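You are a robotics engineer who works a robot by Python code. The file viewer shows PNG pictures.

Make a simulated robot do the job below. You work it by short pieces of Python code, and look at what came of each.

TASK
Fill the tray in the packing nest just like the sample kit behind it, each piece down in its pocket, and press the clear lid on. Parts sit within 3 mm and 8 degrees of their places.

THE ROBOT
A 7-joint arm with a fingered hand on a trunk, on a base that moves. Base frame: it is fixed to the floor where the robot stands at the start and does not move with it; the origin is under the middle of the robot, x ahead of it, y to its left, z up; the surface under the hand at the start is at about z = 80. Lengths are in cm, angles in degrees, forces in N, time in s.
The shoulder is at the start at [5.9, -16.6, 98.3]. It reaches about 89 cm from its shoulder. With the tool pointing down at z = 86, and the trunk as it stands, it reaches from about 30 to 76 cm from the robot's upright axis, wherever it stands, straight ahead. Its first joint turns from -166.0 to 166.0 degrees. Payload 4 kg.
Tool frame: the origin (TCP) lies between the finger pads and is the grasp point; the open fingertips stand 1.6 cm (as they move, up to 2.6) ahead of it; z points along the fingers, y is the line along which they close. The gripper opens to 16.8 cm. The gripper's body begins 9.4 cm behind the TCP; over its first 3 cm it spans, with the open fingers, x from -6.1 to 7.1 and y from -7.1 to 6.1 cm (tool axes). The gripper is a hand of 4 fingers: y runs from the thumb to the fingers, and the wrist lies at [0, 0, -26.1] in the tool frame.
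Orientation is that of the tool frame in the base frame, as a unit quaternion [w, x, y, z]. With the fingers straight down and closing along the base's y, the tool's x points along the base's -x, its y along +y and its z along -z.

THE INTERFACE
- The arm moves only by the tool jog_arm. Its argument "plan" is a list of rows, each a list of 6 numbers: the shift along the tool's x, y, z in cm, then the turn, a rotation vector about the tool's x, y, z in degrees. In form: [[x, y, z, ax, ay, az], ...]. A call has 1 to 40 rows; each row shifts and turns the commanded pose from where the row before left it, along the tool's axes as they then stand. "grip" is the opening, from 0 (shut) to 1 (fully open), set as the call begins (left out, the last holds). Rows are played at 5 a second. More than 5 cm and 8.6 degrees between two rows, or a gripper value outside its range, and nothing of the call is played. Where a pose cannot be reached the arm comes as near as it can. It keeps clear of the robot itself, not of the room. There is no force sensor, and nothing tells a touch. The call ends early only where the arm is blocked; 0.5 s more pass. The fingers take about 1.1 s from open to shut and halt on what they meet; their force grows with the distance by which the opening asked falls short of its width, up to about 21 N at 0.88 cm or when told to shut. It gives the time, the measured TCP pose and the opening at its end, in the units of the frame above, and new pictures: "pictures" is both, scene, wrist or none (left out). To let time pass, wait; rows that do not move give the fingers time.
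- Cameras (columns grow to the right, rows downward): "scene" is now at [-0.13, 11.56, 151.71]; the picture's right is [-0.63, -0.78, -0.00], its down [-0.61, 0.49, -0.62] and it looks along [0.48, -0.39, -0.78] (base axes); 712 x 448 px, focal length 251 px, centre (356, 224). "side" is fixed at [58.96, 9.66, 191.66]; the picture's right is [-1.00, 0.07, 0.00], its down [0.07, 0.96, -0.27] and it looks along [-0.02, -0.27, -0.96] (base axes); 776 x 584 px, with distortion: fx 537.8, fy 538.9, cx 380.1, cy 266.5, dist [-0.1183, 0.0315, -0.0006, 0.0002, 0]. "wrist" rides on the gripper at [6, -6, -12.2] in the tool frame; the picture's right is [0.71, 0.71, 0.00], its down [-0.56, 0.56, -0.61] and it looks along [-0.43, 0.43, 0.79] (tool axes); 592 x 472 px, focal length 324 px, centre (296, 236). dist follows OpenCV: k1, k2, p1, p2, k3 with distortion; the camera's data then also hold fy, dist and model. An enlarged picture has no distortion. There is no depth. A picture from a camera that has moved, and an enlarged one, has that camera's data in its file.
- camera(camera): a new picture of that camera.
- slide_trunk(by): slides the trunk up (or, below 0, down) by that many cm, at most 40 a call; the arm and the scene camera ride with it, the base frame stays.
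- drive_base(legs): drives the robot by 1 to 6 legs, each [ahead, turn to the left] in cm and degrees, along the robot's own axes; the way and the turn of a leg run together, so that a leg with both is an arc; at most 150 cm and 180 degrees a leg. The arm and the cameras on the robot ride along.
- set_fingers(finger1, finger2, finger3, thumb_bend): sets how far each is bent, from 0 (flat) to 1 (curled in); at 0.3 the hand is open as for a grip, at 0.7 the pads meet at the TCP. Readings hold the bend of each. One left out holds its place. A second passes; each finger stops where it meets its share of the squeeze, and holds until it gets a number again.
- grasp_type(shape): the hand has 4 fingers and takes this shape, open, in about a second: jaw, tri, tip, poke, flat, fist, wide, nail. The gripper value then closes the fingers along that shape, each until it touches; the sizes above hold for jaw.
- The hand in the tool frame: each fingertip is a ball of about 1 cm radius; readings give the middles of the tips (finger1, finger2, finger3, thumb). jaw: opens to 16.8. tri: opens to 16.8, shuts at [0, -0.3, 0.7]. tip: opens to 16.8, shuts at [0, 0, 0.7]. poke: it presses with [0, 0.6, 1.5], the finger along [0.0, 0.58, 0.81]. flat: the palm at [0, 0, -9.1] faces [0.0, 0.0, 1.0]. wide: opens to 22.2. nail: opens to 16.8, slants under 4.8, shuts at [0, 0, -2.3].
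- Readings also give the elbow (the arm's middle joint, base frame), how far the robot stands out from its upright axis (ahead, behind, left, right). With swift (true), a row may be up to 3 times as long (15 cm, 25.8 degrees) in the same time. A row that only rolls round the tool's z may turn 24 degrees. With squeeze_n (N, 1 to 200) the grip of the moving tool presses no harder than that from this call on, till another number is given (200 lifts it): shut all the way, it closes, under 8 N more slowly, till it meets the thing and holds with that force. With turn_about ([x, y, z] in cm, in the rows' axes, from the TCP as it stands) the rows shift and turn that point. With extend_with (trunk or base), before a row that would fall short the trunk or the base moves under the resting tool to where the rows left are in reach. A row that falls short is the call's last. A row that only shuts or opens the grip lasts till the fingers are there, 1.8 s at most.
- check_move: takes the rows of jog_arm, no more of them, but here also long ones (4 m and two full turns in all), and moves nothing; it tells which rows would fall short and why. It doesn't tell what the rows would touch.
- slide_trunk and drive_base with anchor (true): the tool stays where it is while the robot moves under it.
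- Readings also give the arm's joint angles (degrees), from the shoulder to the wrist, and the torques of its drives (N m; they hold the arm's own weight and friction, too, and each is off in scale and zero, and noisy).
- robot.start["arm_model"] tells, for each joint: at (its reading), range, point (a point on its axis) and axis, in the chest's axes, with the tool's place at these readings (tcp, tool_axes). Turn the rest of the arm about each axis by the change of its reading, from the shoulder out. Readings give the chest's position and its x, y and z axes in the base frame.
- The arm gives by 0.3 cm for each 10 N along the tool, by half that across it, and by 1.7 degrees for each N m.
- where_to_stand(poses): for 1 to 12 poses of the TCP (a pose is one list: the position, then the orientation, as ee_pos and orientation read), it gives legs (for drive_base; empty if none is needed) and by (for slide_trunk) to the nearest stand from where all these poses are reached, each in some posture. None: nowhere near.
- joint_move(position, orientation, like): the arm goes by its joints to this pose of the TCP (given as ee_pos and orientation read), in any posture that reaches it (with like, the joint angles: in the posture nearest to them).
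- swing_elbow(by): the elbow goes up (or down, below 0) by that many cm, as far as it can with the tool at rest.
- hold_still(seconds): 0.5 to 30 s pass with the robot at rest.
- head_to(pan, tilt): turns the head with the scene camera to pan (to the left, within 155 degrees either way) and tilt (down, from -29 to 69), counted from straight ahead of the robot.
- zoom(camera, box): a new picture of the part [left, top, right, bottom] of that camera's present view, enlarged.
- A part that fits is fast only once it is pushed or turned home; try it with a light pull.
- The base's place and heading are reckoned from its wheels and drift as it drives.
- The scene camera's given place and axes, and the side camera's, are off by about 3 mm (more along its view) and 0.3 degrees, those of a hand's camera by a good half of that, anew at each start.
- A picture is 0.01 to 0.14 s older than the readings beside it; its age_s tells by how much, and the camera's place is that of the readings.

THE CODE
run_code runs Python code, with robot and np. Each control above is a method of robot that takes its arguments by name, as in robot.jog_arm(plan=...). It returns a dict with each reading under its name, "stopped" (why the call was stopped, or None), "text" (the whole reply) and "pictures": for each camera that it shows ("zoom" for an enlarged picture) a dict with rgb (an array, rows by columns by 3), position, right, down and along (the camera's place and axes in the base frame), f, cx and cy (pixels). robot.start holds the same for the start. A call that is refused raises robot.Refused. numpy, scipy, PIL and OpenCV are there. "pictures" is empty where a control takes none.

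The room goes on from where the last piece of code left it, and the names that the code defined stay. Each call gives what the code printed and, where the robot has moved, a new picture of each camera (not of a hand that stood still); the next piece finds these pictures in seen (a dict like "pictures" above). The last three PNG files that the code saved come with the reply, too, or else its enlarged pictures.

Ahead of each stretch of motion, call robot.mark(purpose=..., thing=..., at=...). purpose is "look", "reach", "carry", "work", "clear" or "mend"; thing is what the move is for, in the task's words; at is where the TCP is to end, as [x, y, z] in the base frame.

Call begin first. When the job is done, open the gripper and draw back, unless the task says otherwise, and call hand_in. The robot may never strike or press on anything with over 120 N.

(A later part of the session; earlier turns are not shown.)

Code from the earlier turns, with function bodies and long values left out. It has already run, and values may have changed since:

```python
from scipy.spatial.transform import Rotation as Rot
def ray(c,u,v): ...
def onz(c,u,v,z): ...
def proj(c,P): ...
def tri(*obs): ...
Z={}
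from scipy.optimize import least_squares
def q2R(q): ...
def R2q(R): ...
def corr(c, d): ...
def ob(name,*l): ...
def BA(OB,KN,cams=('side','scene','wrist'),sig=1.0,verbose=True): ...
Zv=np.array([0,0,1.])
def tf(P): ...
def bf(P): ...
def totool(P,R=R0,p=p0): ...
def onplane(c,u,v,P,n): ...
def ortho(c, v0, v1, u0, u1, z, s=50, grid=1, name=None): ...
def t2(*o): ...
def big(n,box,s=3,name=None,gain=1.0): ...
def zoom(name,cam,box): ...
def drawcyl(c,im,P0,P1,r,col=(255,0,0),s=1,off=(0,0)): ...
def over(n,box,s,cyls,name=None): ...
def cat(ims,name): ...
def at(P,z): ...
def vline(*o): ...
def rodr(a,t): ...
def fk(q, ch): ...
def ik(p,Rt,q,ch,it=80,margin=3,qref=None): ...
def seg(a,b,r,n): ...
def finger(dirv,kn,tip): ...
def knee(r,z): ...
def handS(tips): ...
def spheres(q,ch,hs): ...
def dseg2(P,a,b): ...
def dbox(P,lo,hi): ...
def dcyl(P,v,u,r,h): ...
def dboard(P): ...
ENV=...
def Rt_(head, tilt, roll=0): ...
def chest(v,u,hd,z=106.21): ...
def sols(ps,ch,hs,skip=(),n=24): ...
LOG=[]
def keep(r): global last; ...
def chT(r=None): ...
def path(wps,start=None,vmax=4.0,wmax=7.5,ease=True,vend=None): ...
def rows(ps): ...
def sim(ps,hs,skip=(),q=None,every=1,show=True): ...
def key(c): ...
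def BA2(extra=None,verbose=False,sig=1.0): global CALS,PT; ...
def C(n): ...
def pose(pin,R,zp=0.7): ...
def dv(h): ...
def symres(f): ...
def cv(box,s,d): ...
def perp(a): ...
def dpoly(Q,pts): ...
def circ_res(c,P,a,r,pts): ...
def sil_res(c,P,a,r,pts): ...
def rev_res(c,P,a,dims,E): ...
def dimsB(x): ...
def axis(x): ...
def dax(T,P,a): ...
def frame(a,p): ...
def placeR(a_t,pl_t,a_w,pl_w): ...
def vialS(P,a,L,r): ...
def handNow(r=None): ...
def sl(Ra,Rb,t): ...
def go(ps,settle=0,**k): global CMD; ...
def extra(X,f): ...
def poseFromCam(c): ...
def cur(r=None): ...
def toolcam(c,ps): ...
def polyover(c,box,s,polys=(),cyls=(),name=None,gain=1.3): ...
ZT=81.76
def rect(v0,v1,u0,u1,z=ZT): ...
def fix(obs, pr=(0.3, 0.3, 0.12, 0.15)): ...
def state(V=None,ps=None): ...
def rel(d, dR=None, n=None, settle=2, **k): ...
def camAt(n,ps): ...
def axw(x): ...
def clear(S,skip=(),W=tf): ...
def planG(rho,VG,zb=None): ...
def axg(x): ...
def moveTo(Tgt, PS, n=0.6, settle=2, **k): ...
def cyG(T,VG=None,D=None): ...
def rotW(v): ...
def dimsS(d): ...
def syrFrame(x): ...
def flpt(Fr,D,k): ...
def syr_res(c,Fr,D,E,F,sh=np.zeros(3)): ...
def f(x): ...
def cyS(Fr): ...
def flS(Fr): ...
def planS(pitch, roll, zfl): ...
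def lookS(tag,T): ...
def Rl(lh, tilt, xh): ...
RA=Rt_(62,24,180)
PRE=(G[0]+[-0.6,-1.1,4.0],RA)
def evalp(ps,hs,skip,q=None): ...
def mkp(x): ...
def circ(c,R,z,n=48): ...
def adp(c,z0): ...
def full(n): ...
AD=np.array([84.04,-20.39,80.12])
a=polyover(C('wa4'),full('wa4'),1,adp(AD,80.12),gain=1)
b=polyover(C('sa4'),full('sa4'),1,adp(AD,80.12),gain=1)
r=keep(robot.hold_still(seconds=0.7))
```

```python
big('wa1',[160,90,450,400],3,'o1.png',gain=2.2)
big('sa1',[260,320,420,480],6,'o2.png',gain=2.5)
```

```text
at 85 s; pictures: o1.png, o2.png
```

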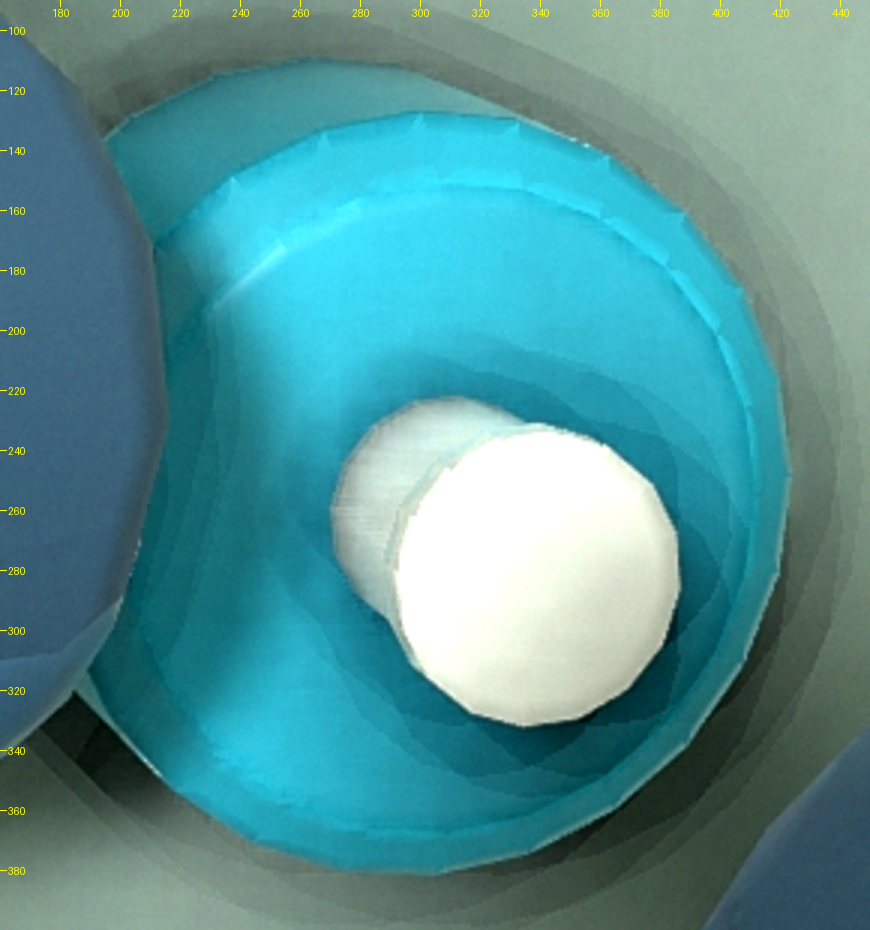

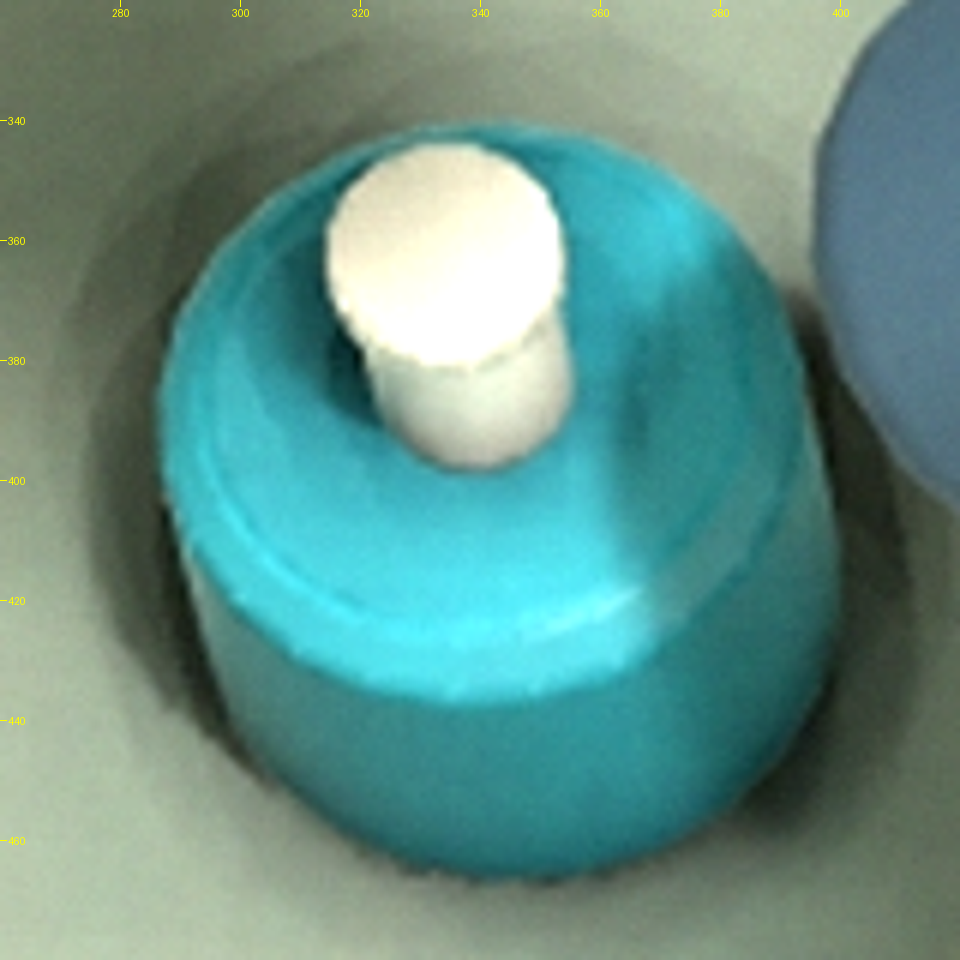

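```python
Ew1=cv([160,90],3,dict(b=[(105,140),(135,117),(218,75),(308,59),(402,70)],s=[(157,245),(233,177),(323,131),(420,113),(516,121),(606,156),(684,214),(744,290),(779,380),(790,476),(778,572),(743,663),(688,743),(616,806),(529,851),(436,874),(345,869),(254,842),(175,790)],
 t=[(213,307),(285,245),(360,205),(445,184),(528,188),(605,214),(668,262),(718,328),(748,405),(756,490),(745,570),(420,832),(335,825)],nb=[(340,470),(360,437),(395,408),(440,397),(475,402),(331,515),(340,560)],nt=[(540,424),(606,446),(657,492),(679,550),(675,610),(632,683),(580,717),(528,726),(470,713),(420,668),(394,590),(410,515),(465,450)]))
Es1=cv([260,320],6,dict(b=[(235,730),(290,800),(370,850),(450,876),(540,880),(640,860),(730,810),(800,730),(838,620)],s=[(157,420),(175,330),(230,240),(300,175),(500,121),(600,138),(700,195),(770,280),(790,470),(740,560),(650,645),(550,692),(460,703),(370,690),(280,640),(205,560)],
 t=[(208,430),(235,520),(300,590),(380,632),(460,646),(550,632),(640,590),(700,520)],nb=[(385,425),(425,458),(475,470),(525,455),(562,420),(574,370)],nt=[(326,255),(350,185),(400,150),(450,142),(510,160),(552,205),(565,260),(530,330),(450,366),(370,340)]))
def dimsA(x): return dict(b=(0,x[0]),s=(x[1],x[0]),t=(x[2],x[3]),nb=(x[2],x[4]),nt=(x[5],x[6]))
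def f(x):
    cw=dict(C('wa1'));cw['position']=cw['position']+bf(x[10:13])
    P=bf(x[7:10]);d=dimsA(x)
    return np.r_[rev_res(cw,P,Zv,d,Ew1),rev_res(C('sa1'),P,Zv,d,Es1)*2,x[10:13]/.1,(x[9]-80.12)/.05]
s=least_squares(f,[1.28,1.5,1.75,1.1,.4,2.75,.45,84.04,-20.39,80.12,0,0,0],loss='soft_l1');print(s.x,np.sqrt(np.mean(s.fun**2)));DA=dimsA(s.x)
Ew5=cv([0,0],2,dict(b=[(530,133),(593,135),(667,157),(215,555),(221,585),(255,647)],s=[(562,265),(650,238),(738,237),(817,260),(330,522),(320,570),(319,635),(335,715),(372,788),(428,848),(498,887),(580,903),(665,897),(757,867)],
 t=[(520,372),(600,328),(675,309),(750,312),(822,333),(420,490),(400,560),(396,635),(402,705),(430,775),(480,828),(545,862),(620,877),(700,872)],nb=[(685,496),(640,509),(607,535),(583,570),(576,610),(584,650)],nt=[(712,592),(693,605),(660,650),(647,700),(655,745),(690,800),(730,828)]))
Es4=cv([240,300],5,dict(b=[(230,630),(275,690),(330,725),(400,746),(460,750),(505,745)],s=[(185,485),(250,540),(320,567),(400,577),(480,568),(155,400),(530,137),(580,160),(630,205),(665,255),(685,315)],t=[(195,395),(235,460),(300,502),(400,520),(480,508)]))
def axA(x): a=np.array([x[3],x[4],1.]);return a/np.linalg.norm(a)
def f(x):
    cw=dict(C('wa5'));cw['position']=cw['position']+bf(x[5:8])
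    return np.r_[rev_res(cw,bf(x[:3]),bf(axA(x)),DA,Ew5),rev_res(C('sa4'),bf(x[:3]),bf(axA(x)),DA,Es4)*2,x[5:8]/.1]
s=least_squares(f,[84.3,-20.6,80.12,0,0,0,0,0],loss='soft_l1');print(s.x,np.degrees(s.x[3:5]),np.sqrt(np.mean(s.fun**2)))
p,R=poseFromCam(Z['wa5']);p=p+s.x[5:8]
AT=(R.T@(s.x[:3]-p),R.T@axA(s.x));print('in tool',AT,p)
tips=np.array(last['fingertips'])[[1,3]]
for t in tips:
    d=t-AT[0];h=d@AT[1];print('tip height on adapter',h,'radial',np.linalg.norm(d-h*AT[1]),'world z',(p+R@t)[2])
```

```text
[  1.29   1.51   1.69   1.11   0.39   2.78   0.48  84.06 -20.38  80.11   0.06   0.04   0.08] 1.161856618164816
[ 84.53 -20.67  80.07   0.07  -0.05   0.14   0.02  -0.02] [ 3.98 -2.68] 2.286998858953837
in tool (array([-0.69,  0.42,  2.28]), array([ 0.4 ,  0.08, -0.91])) [ 84.02 -20.74  82.43]
tip height on adapter 1.7873602832844429 radial 2.0168552104041177 world z 81.68092676827216
tip height on adapter 1.6989664667118265 radial 2.0513115438055642 world z 81.93088229550035
at 85 s; pictures: none, as the robot has not moved
```

```python
APK=np.array([46.47,-18.17,81.03])
robot.mark(purpose='carry',thing='adapter',at=[float(v) for v in bf(APK+[0,-0.3,2.6])])
r=rel([-0.1,-0.3,1.4],n=0.8,settle=0);print(r['fingertips'],r['bend'])
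zoom('wa6','wrist',[255,175,335,245])
cat([big('wa5',full('wa5'),1,gain=2),big('wa6',full('wa6'),1,gain=2)],'o1.png')
```

```text
t 86.3 stopped: None pos [69.05, -52.33, 83.79] q [27.9, -15.8, 65.9, 45.7, -49.1, 57.1, 47.6] gap 2.67
at [ 83.87 -21.02  83.72] err [-0.25  0.35 -0.19] [-0.07  0.4   0.42] chest z 106.3
[[2.13, 0.0, -2.71], [-0.12, 2.58, 0.77], [-2.1, 0.01, -2.71], [0.04, -1.48, 0.57]] [0.73, 0.62, 0.73, 0.66]
at 86 s; pictures: scene, wrist, side, o1.png
```

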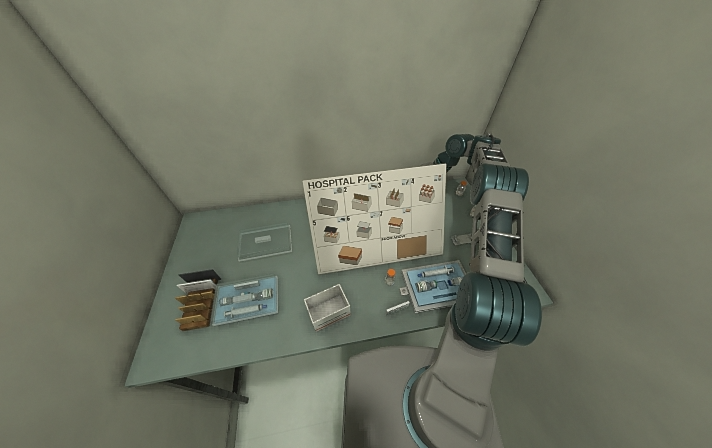

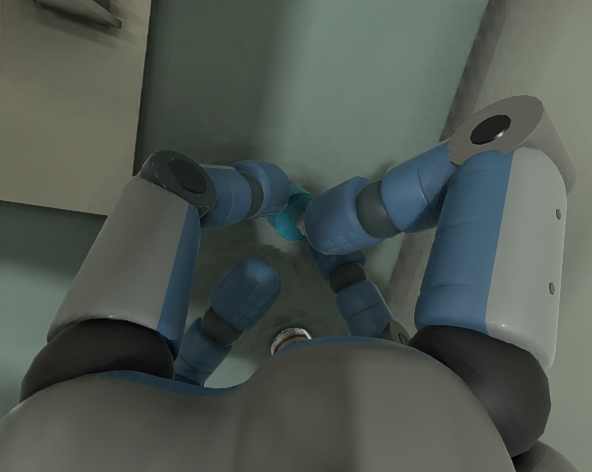

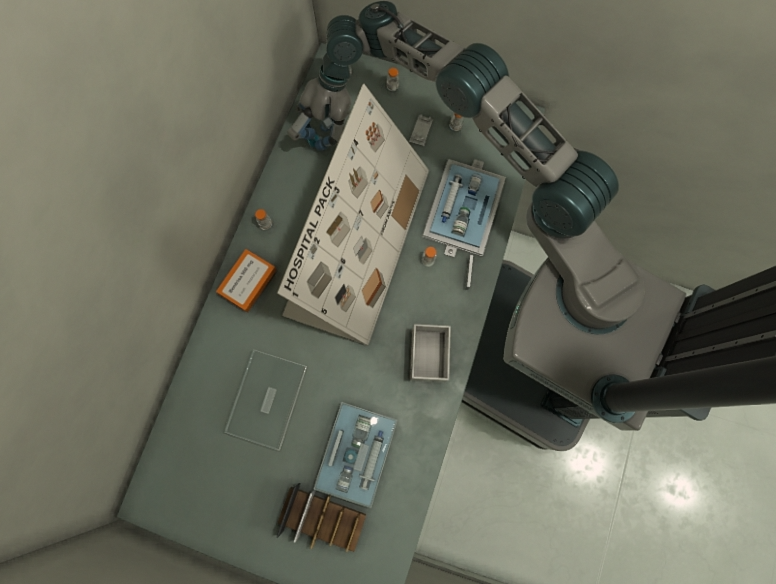

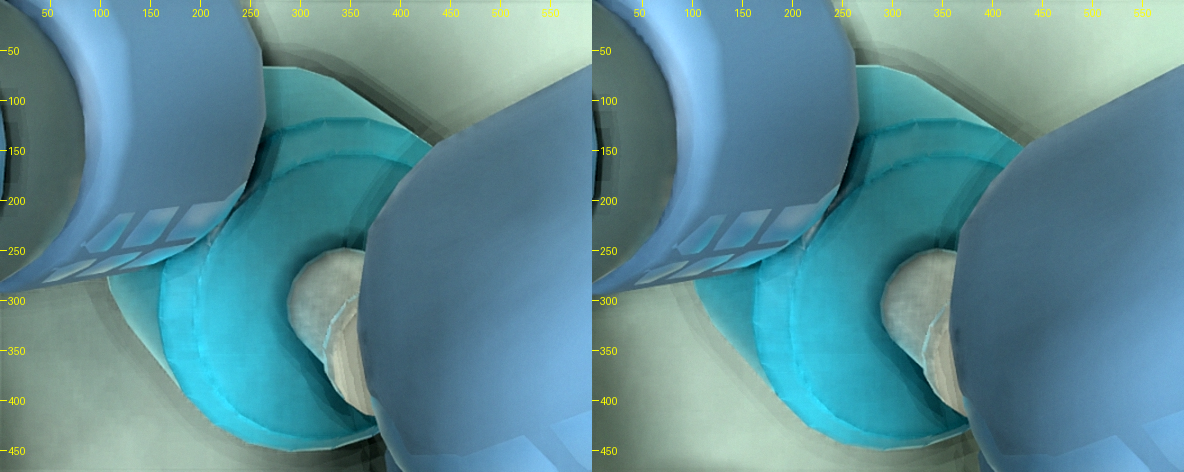

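```python
from scipy import ndimage as ndi
def edgefit(name,AT0,DA,ranges=None,show=None,it=3,win=(7,4,3)):
    # refine the adapter's pose in the tool frame from the edges in one wrist close-up
    c=toolcam(C(name),poseFromCam(Z[name]));im=Z[name]['rgb'].astype(float)
    return c,im
zoom('sa6','side',[280,100,360,160])
big('wa6',full('wa6'),2,'o1.png',gain=2.2)
big('sa6',[200,280,440,500],4,'o2.png',gain=2.5)
```

```text
at 86 s; pictures: o1.png, o2.png
```

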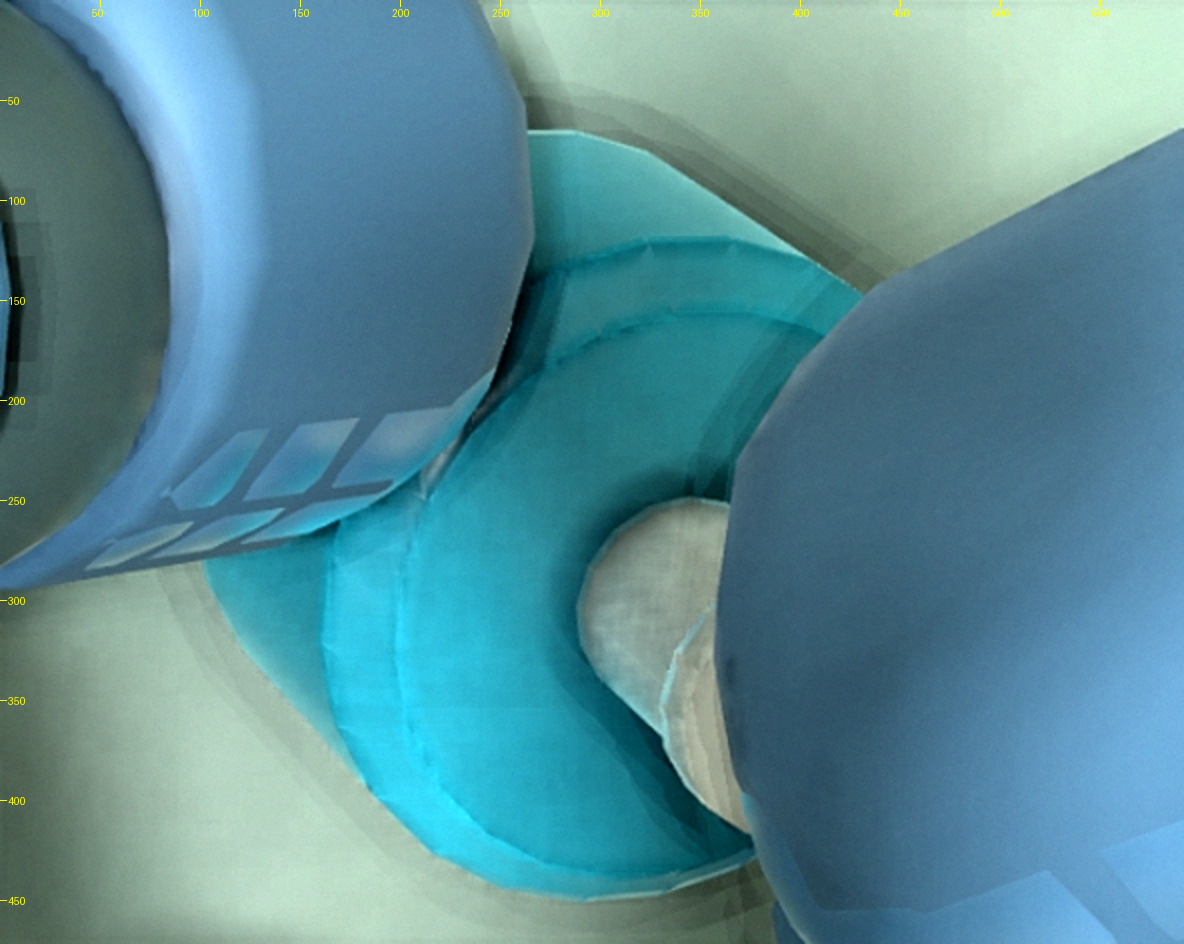

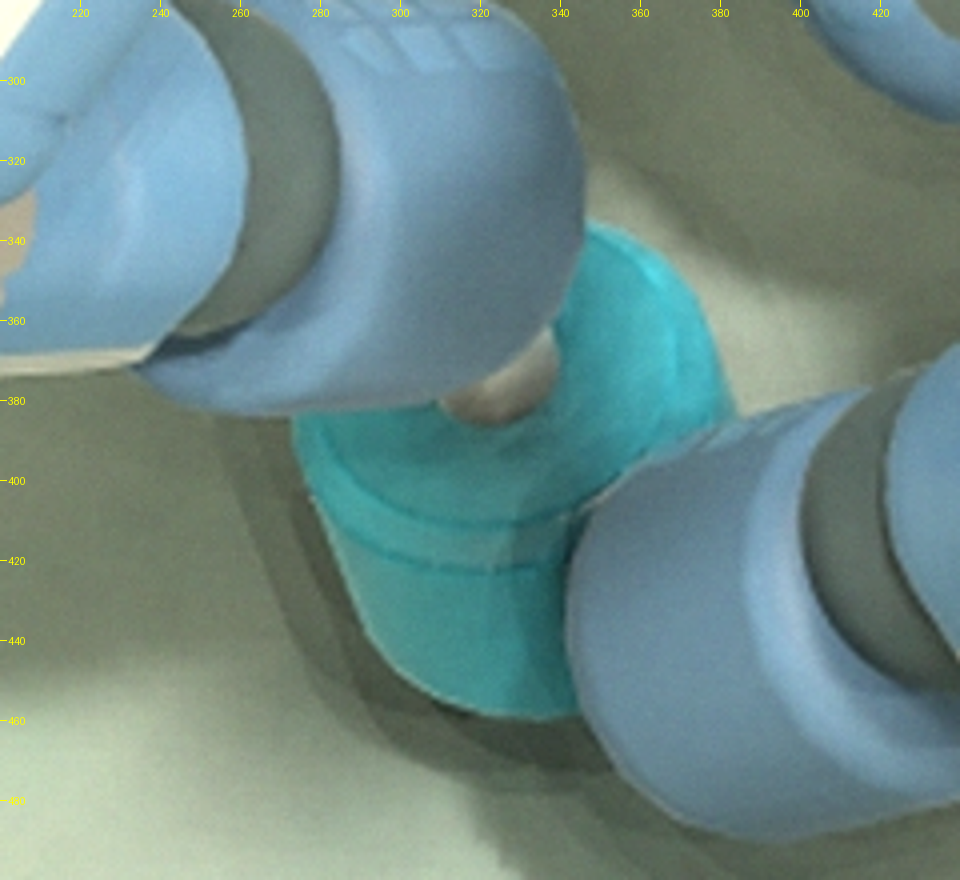

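```python
Ew6=cv([0,0],2,dict(b=[(530,130),(577,130),(648,151),(204,565),(208,585),(243,648)],s=[(562,270),(648,239),(733,238),(813,261),(335,530),(326,570),(323,640),(337,718),(374,792),(430,851),(500,888),(580,901),(668,892),(757,860)],
 t=[(525,380),(600,333),(675,311),(750,313),(822,334),(425,497),(405,565),(399,640),(405,712),(435,780),(484,830),(548,862),(620,874),(700,866)],nb=[(690,498),(645,510),(610,537),(586,572),(578,612),(587,652)],nt=[(712,605),(677,650),(662,700),(666,750),(698,805),(740,830)]))
Es6=cv([200,280],4,dict(b=[(365,630),(400,672),(450,702),(510,716),(570,715)],s=[(310,485),(350,535),(420,566),(490,572),(560,562),(293,425),(600,222),(650,248),(695,300),(718,350)],t=[(322,435),(355,480),(420,515),(490,526),(560,513)]))
def fitA(wn,Ew,sn,Es,P0):
    def f(x):
        cw=dict(C(wn));cw['position']=cw['position']+bf(x[5:8])
        return np.r_[rev_res(cw,bf(x[:3]),bf(axA(x)),DA,Ew),rev_res(C(sn),bf(x[:3]),bf(axA(x)),DA,Es)*2,x[5:8]/.1]
    s=least_squares(f,np.r_[P0,0,0,0,0,0],loss='soft_l1');print(s.x,np.degrees(s.x[3:5]),np.sqrt(np.mean(s.fun**2)))
    p,R=poseFromCam(Z[wn]);p=p+s.x[5:8]
    return (R.T@(s.x[:3]-p),R.T@axA(s.x))
AT=fitA('wa6',Ew6,'sa6',Es6,[84.4,-21,81.4]);print(AT)
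def alignR(R,a):
    w=R@a;ax=np.cross(w,Zv);return Rot.from_rotvec(ax/np.linalg.norm(ax)*np.arcsin(np.linalg.norm(ax))).as_matrix()@R
RP=alignR(Rt_(90,24,180),AT[1]);print(RP)
TP=(APK-RP@AT[0],RP);print('seated TCP',TP[0],'tips',[(TP[0]+RP@t).round(2) for t in np.array(last['fingertips'])])
hs=np.vstack([handNow(),np.r_[AT[0]+AT[1]*.9,1.55]])
ENV['syrIn']=lambda P:np.sqrt((P[:,0]-50.65)**2+(P[:,2]-82.03)**2+np.maximum(0,np.abs(P[:,1]+17.5)-5.7)**2)-0.86
off=np.array([.25,-.3,.05])
wps=[(PRE[0]+[0.2,-0.4,0.6],RA),(np.array([83.4,-29.5,91.2]),Rl(35,22,60)),(np.array([77,-35.6,91.2]),Rl(14,19,66)),(np.array([62,-35.5,91.5]),Rl(25,14,80)),(np.array([50.5,-26,90.5]),sl(Rl(40,16,86),RP,.6)),(TP[0]+off+[0,-0.1,2.4],RP)]
ps=path(wps,start=CMD,vmax=3.6)
q=sim(ps,hs,skip=('adapter',))
print(robot.check_move(plan=rows(ps))['text'])
```

```text
[ 84.4  -21.08  81.36   0.12  -0.06   0.08  -0.13   0.03] [ 6.83 -3.24] 2.304947039491177
(array([-0.73,  0.37,  2.3 ]), array([ 0.41,  0.13, -0.9 ]))
[[-0.05  0.99  0.12]
 [ 0.91 -0.    0.41]
 [ 0.41  0.13 -0.9 ]]
seated TCP [ 45.8  -18.46  83.36] tips [array([ 45.37, -17.64,  86.68]), array([ 48.45, -18.25,  82.94]), array([ 45.6 , -21.49,  84.94]), array([ 44.4 , -18.18,  82.67])]
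0 [ 84.12 -21.37  83.92] True [ 28. -16.  66.  46. -49.  57.  48.] (3.28, 'board') [(0.77, 'table'), (3.03, 'or4')]
1 [ 83.74 -21.63  85.43] True [ 28. -15.  64.  46. -51.  58.  49.] (3.68, 'board') [(2.28, 'table'), (3.64, 'or4')]
2 [ 83.45 -23.4   88.36] True [ 30. -17.  59.  48. -50.  60.  49.] (4.86, 'board') [(4.1, 'or4'), (4.94, 'board')]
3 [ 83.43 -26.34  90.28] True [ 34. -20.  57.  48. -46.  60.  46.] (5.7, 'board') [(3.32, 'or4'), (3.76, 'board')]
4 [ 83.38 -29.71  91.2 ] True [ 40. -26.  55.  49. -39.  59.  40.] (7.11, 'board') [(2.75, 'or4'), (3.57, 'board')]
5 [ 81.71 -32.76  91.2 ] True [ 46. -32.  54.  51. -33.  59.  32.] (6.09, 'wallR') [(3.78, 'board'), (4.0, 'or4')]
6 [ 79.   -34.98  91.2 ] True [ 55. -42.  50.  56. -26.  57.  24.] (5.06, 'wallR') [(4.17, 'board'), (6.07, 'or3')]
7 [ 75.6  -35.6   91.21] True [ 63. -52.  46.  64. -20.  54.  16.] (5.23, 'wallR') [(4.41, 'board'), (5.37, 'or2')]
8 [ 72.08 -35.59  91.28] True [ 69. -57.  42.  70. -20.  53.  12.] (5.05, 'wallR') [(4.52, 'or2'), (5.38, 'wallR')]
9 [ 68.56 -35.57  91.38] True [ 74. -61.  39.  75. -19.  53.   8.] (4.94, 'wallR') [(4.27, 'board'), (5.18, 'or2')]
10 [ 65.04 -35.54  91.46] True [ 79. -66.  35.  81. -19.  53.   3.] (4.87, 'wallR') [(4.19, 'board'), (5.15, 'wallR')]
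11 [ 61.52 -35.47  91.5 ] True [ 84. -69.  32.  85. -19.  53.  -1.] (4.65, 'wallR') [(5.09, 'wallR'), (5.1, 'or1')]
12 [ 58.28 -34.16  91.41] True [ 88. -70.  30.  90. -24.  52.  -2.] (4.48, 'wallR') [(3.64, 'or1'), (6.13, 'wallR')]
13 [ 55.59 -31.91  91.22] True [ 91. -73.  27.  95. -27.  51.  -3.] (5.46, 'wallR') [(3.61, 'or1'), (8.15, 'table')]
14 [ 53.22 -29.32  90.96] True [ 94. -76.  25. 100. -29.  50.  -3.] (6.87, 'wallR') [(5.42, 'or1'), (6.99, 'tray')]
15 [ 51.   -26.61  90.6 ] True [ 96. -79.  23. 105. -32.  48.  -4.] (8.03, 'wallR') [(5.52, 'syrIn'), (5.92, 'tray')]
16 [ 48.93 -23.94  89.7 ] True [ 98. -82.  21. 110. -33.  46.  -4.] (9.24, 'wallR') [(3.8, 'syrIn'), (4.16, 'blueIn')]
17 [ 47.31 -21.38  87.9 ] True [100. -86.  22. 115. -33.  42.  -5.] (10.59, 'wallR') [(1.89, 'blueIn'), (2.53, 'syrIn')]
18 [ 46.4  -19.62  86.45] True [101. -88.  23. 118. -32.  39.  -6.] (11.54, 'wallR') [(0.82, 'blueIn'), (1.75, 'tray')]
19 [ 46.05 -18.86  85.81] True [101. -89.  23. 119. -32.  37.  -7.] (11.96, 'wallR') [(0.83, 'blueIn'), (1.12, 'tray')]
every row is in reach
fingertips at the last pose, as now bent (base frame): [[34.9, -34.2, 89.0], [37.6, -35.8, 85.3], [33.6, -37.8, 87.3], [33.7, -34.3, 85.0]]
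at 86 s; pictures: scene, wrist, side
```

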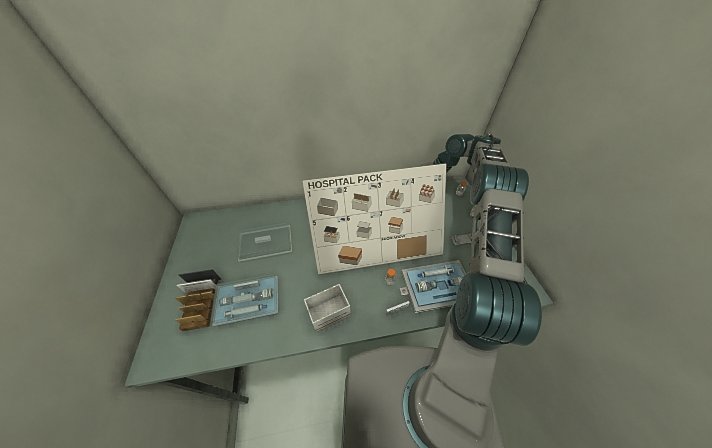

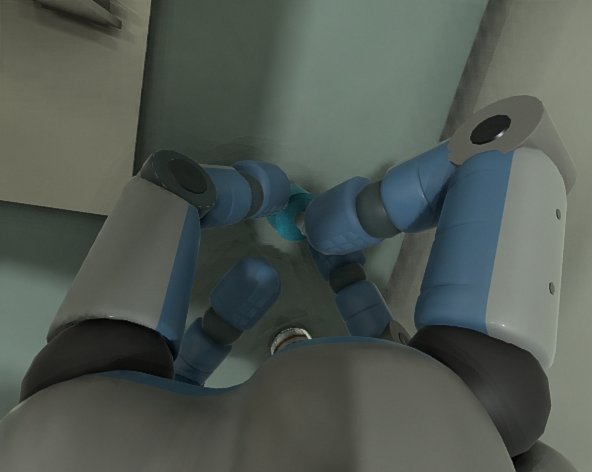

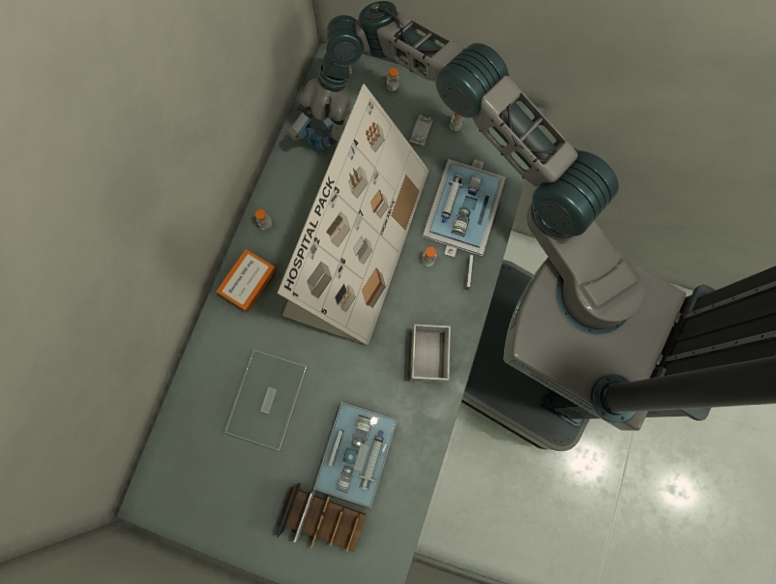

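```python
wps=[(PRE[0]+[0.2,-0.4,0.6],RA),(np.array([83.4,-29.5,91.2]),Rl(35,22,60)),(np.array([77,-35.6,91.2]),Rl(14,19,66)),(np.array([62,-35.5,91.7]),Rl(25,14,80)),(np.array([51,-26.5,91]),sl(Rl(40,16,86),RP,.6)),(np.array([46.6,-19.9,88.3]),RP),(TP[0]+off+[0,0,2.3],RP)]
ps=path(wps,start=CMD,vmax=3.6)
res,q=evalp(ps,hs,('adapter',));print(min(r[1] for r in res),[r[2] for r in res[-6:]])
r=go(ps,settle=2);print(r['fingertips'],r['bend'])
zoom('wa7','wrist',[255,175,335,245]);zoom('wn7','wrist',[150,40,450,280]);zoom('sn7','side',[430,170,510,230]);zoom('cn7','scene',[408,260,472,300])
big('wn7',full('wn7'),2,'o1.png',gain=1.6)
cat([big('sn7',full('sn7'),1,gain=1.4),big('cn7',full('cn7'),1,gain=1.4)],'o2.png')
big('wa7',full('wa7'),2,'o3.png',gain=2.2)
```

```text
(3.28, 'board') [(6.17, 'or1'), (5.48, 'syrIn'), (4.28, 'syrIn'), (2.69, 'blueIn'), (1.35, 'blueIn'), (0.85, 'blueIn')]
t 90.6 stopped: None pos [34.95, -35.04, 85.5] q [96.0, -83.9, 21.0, 123.4, -31.1, 35.6, -7.8] gap 2.79
at [ 45.67 -18.61  85.56] err [-0.38  0.14 -0.15] [-0.42  0.25 -0.  ] chest z 106.26
[[2.13, 0.0, -2.71], [0.03, 2.45, 0.75], [-2.1, 0.01, -2.71], [0.06, -1.54, 0.63]] [0.73, 0.62, 0.73, 0.67]
at 91 s; pictures: scene, wrist, side, o1.png, o2.png, o3.png
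```

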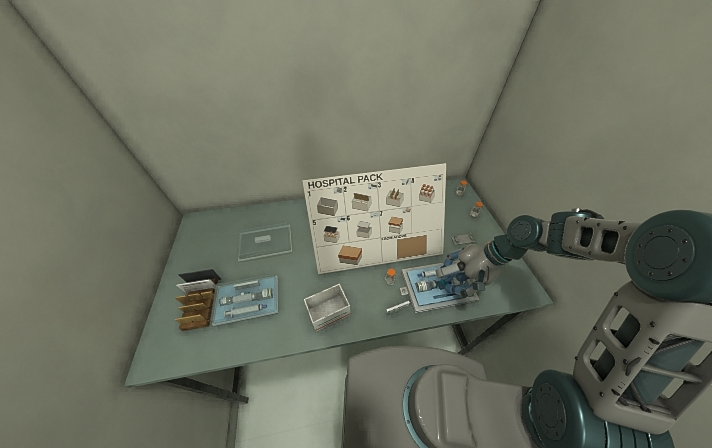

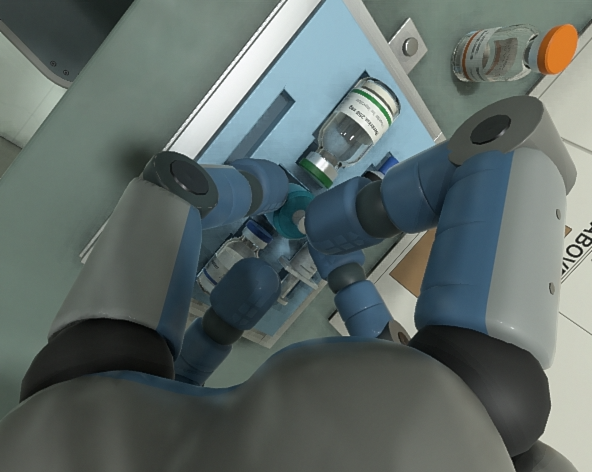

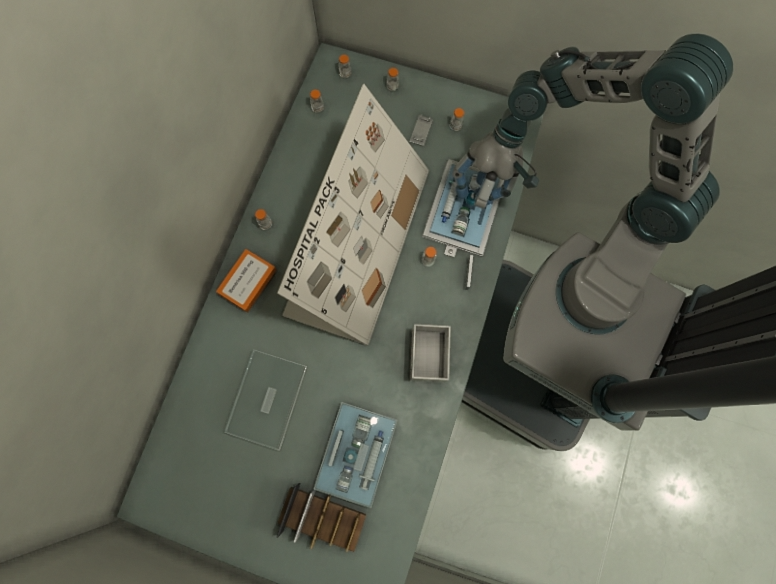

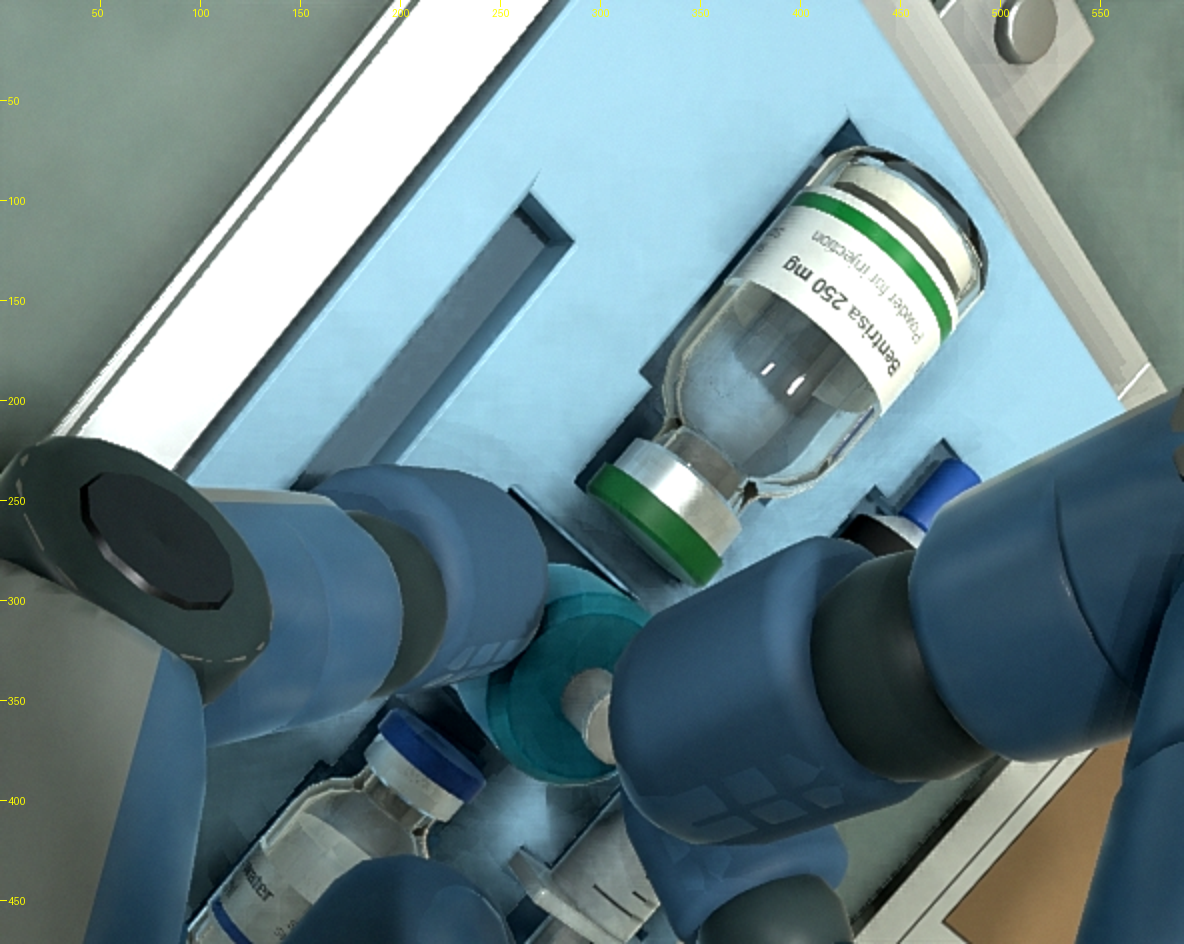

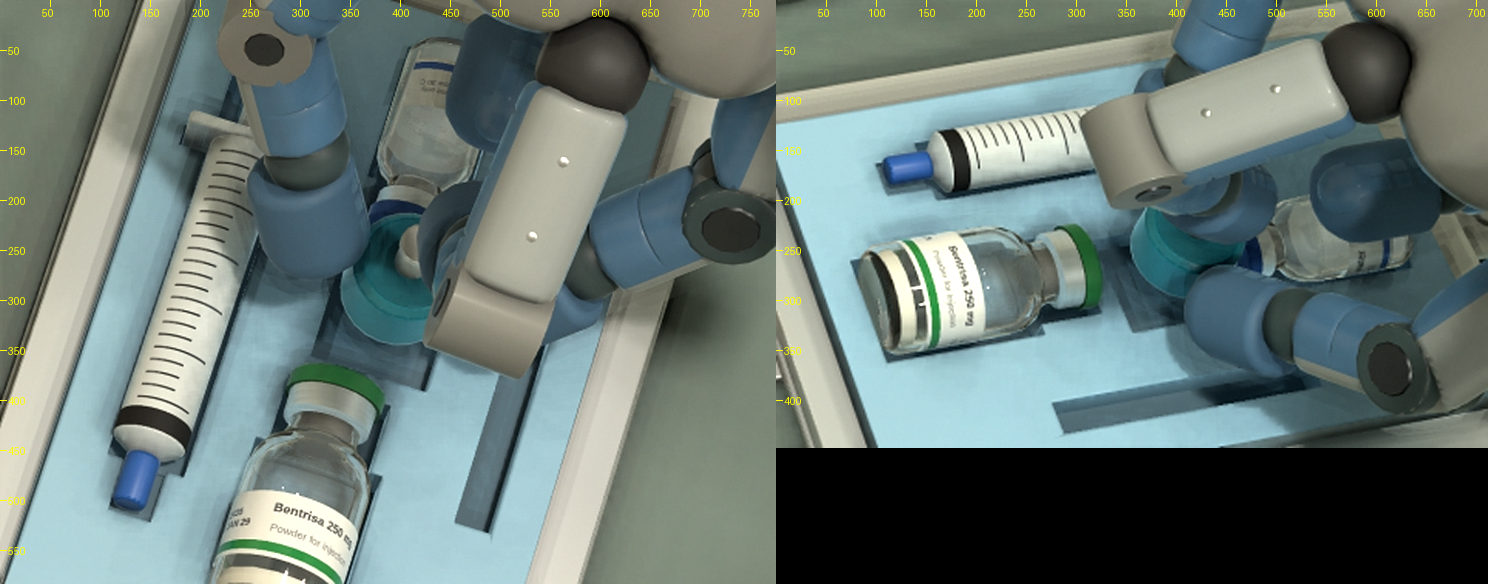

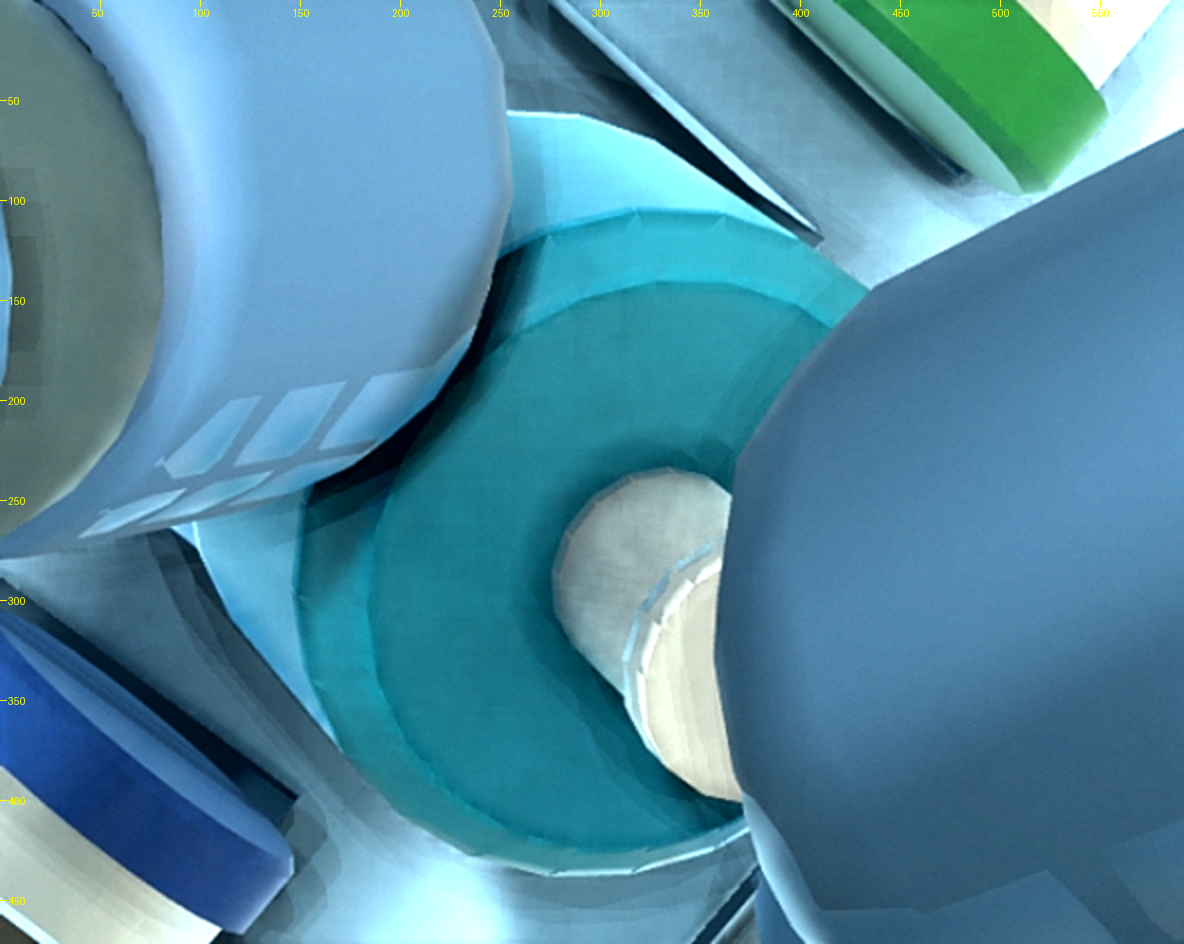

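```python
PS=fix([('wn7','pl2',265,96.5),('wn7','pl1',287,120.5),('wn7','pg2',424.5,59),('wn7','pg4',287.5,242),('wn7','pa3',256,243),('wa7',[47.84,-16.8,ZT],411,118.5),('wa7','pn1',149,398.5)])
print(PS[0],PS[0]-CMD[0])
big('sn7',[300,190,460,400],4,'o1.png',gain=2.2)
big('cn7',[320,180,500,345],5,'o2.png',gain=2.5)
```

```text
fix [ 0.15 -0.02  0.    0.04  0.01 -0.2 ] res [ 0.  -0.1  0.3  0.6 -0.1  0.7  0.1 -1.5  1.  -0.2  0.5  0.2 -1.  -0. ]
[ 45.83 -18.63  85.56] [-0.22  0.13 -0.15]
at 91 s; pictures: o1.png, o2.png
```

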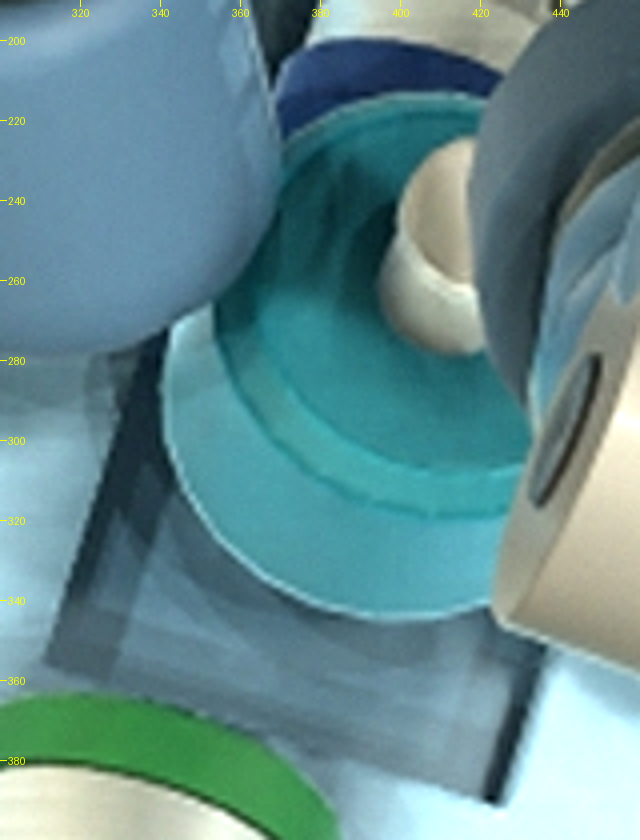

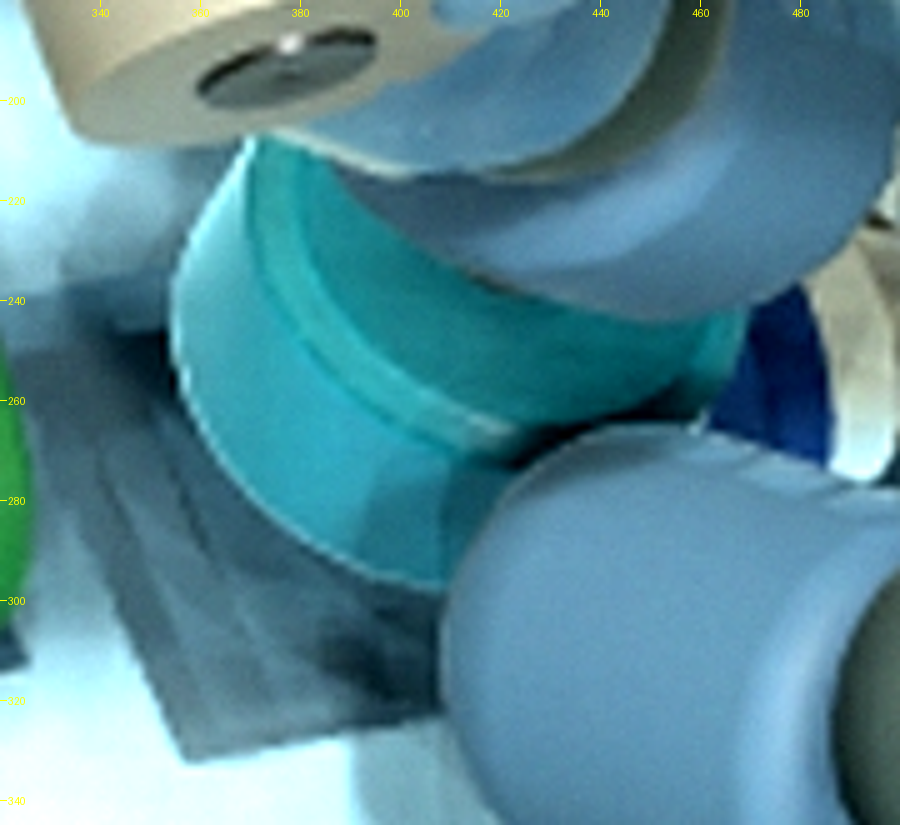

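```python
Ew7=cv([0,0],2,dict(b=[(512,110),(580,113),(655,136),(192,525),(200,555),(232,617)],s=[(500,257),(550,234),(637,208),(724,212),(805,240),(305,510),(296,595),(308,678),(345,752),(400,812),(470,856),(552,875),(636,872),(720,845)],
 t=[(505,335),(580,296),(655,281),(730,282),(800,302),(400,470),(375,535),(368,610),(378,680),(405,745),(455,797),(520,832),(590,847),(670,842)],nb=[(668,467),(625,477),(590,500),(563,535),(552,575),(558,617),(710,477)],nt=[(712,543),(670,570),(640,608),(623,660),(625,705),(648,755),(690,788),(735,802)]))
Es7=cv([300,190],4,dict(b=[(168,335),(161,390),(175,465),(225,545),(300,598),(390,620),(480,607)],s=[(214,310),(235,395),(290,465),(360,505),(440,518),(505,512),(290,140),(360,103),(430,92),(490,99)],t=[(258,330),(290,400),(350,450),(430,473),(520,463)],nb=[(380,285),(400,330),(450,354),(480,348)],nt=[(398,215),(415,165),(465,138),(410,255),(455,283)]))
Ec7=cv([320,180],5,dict(b=[(172,290),(175,360),(205,440),(270,520),(350,570),(430,590)],s=[(248,160),(250,235),(300,335),(380,410),(470,458),(748,320),(728,385)],t=[(290,160),(300,250),(350,335),(430,400),(510,425)]))
def shiftCam(c,obs):
    # nudge a fixed camera's picture centre so that known pocket corners fit
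    e=np.mean([np.array([u,v])-proj(c,bf(P))[0] for P,u,v in obs],0);print('shift',e.round(1));c=dict(c);c['cx']+=e[0];c['cy']+=e[1];return c
cS=shiftCam(C('sn7'),[([47.84,-16.8,ZT],300+47/4,190+660/4),([45.11,-16.8,ZT],300+503/4,190+806/4)])
cC=shiftCam(C('cn7'),[([45.11,-16.8,ZT],320+187/5,180+762/5)])
cW=camAt('wa7',PS)
def fit3(cams,P0):
    def f(x): return np.concatenate([rev_res(c,bf(x[:3]),bf(axA(x)),DA,E)*w for c,E,w in cams])
    s=least_squares(f,np.r_[P0,0,0],loss='soft_l1');print(s.x[:3],np.degrees(s.x[3:5]),np.sqrt(np.mean(s.fun**2)));return s.x[:3],axA(s.x)
P0=APK+[0,0,2.2]
fit3([(cW,Ew7,1)],P0);fit3([(cS,Es7,2),(cC,Ec7,2)],P0)
PA=fit3([(cW,Ew7,.6),(cS,Es7,2),(cC,Ec7,2)],P0)
AT=(PS[1].T@(PA[0]-PS[0]),PS[1].T@PA[1]);print(AT)
```

```text
shift [0.5 1.9]
shift [1.  0.6]
[ 46.48 -18.31  83.13] [-2.79 -0.37] 2.4612626842424
[ 46.48 -18.3   83.13] [-1.61  0.04] 1.3709154720980894
[ 46.49 -18.32  83.07] [-2.04 -0.09] 1.5971327473615924
(array([-0.76,  0.35,  2.45]), array([ 0.41,  0.09, -0.91]))
at 91 s; pictures: none, as the robot has not moved
```

```python
RP=alignR(PS[1],AT[1]);APK=np.array([46.475,-18.17,81.03])
T1=(np.r_[APK[:2],82.05]-RP@AT[0],RP)
r=moveTo(T1,PS,n=0.5,settle=2);print(r['fingertips'],r['bend'])
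zoom('wa8','wrist',[255,175,335,245]);zoom('wn8','wrist',[150,40,450,280]);zoom('sn8','side',[450,187,490,217]);zoom('cn8','scene',[423,269,463,294])
def adp2(P,a):
    e1,e2=perp(a);t=np.linspace(0,2*np.pi,49)
    return [P+a*h+r_*(np.outer(np.cos(t),e1)+np.outer(np.sin(t),e2)) for h,r_ in DA.values()]
big('wn8',full('wn8'),2,'o1.png',gain=1.6)
pk=[rect(45.11,47.84,-19.54,-16.8)]
cat([polyover(C('sn8'),full('sn8'),1,pk+adp2(np.r_[APK[:2],82.05],Zv)[:2],gain=1.8),polyover(C('cn8'),full('cn8'),1,pk+adp2(np.r_[APK[:2],82.05],Zv)[:2],gain=1.8)],'o2.png')
big('wa8',full('wa8'),2,'o3.png',gain=2.2)
```

```text
t 91.9 stopped: None pos [35.18, -35.01, 84.62] q [94.6, -83.2, 22.7, 122.1, -31.1, 36.8, -6.7] gap 2.79
at [ 45.91 -18.37  84.75] err [-0.21  0.22  0.04] [0.01 0.19 0.3 ] chest z 105.75
[[2.13, 0.0, -2.71], [0.03, 2.45, 0.75], [-2.1, 0.01, -2.71], [0.06, -1.54, 0.63]] [0.73, 0.62, 0.73, 0.67]
at 92 s; pictures: scene, wrist, side, o1.png, o2.png, o3.png
```

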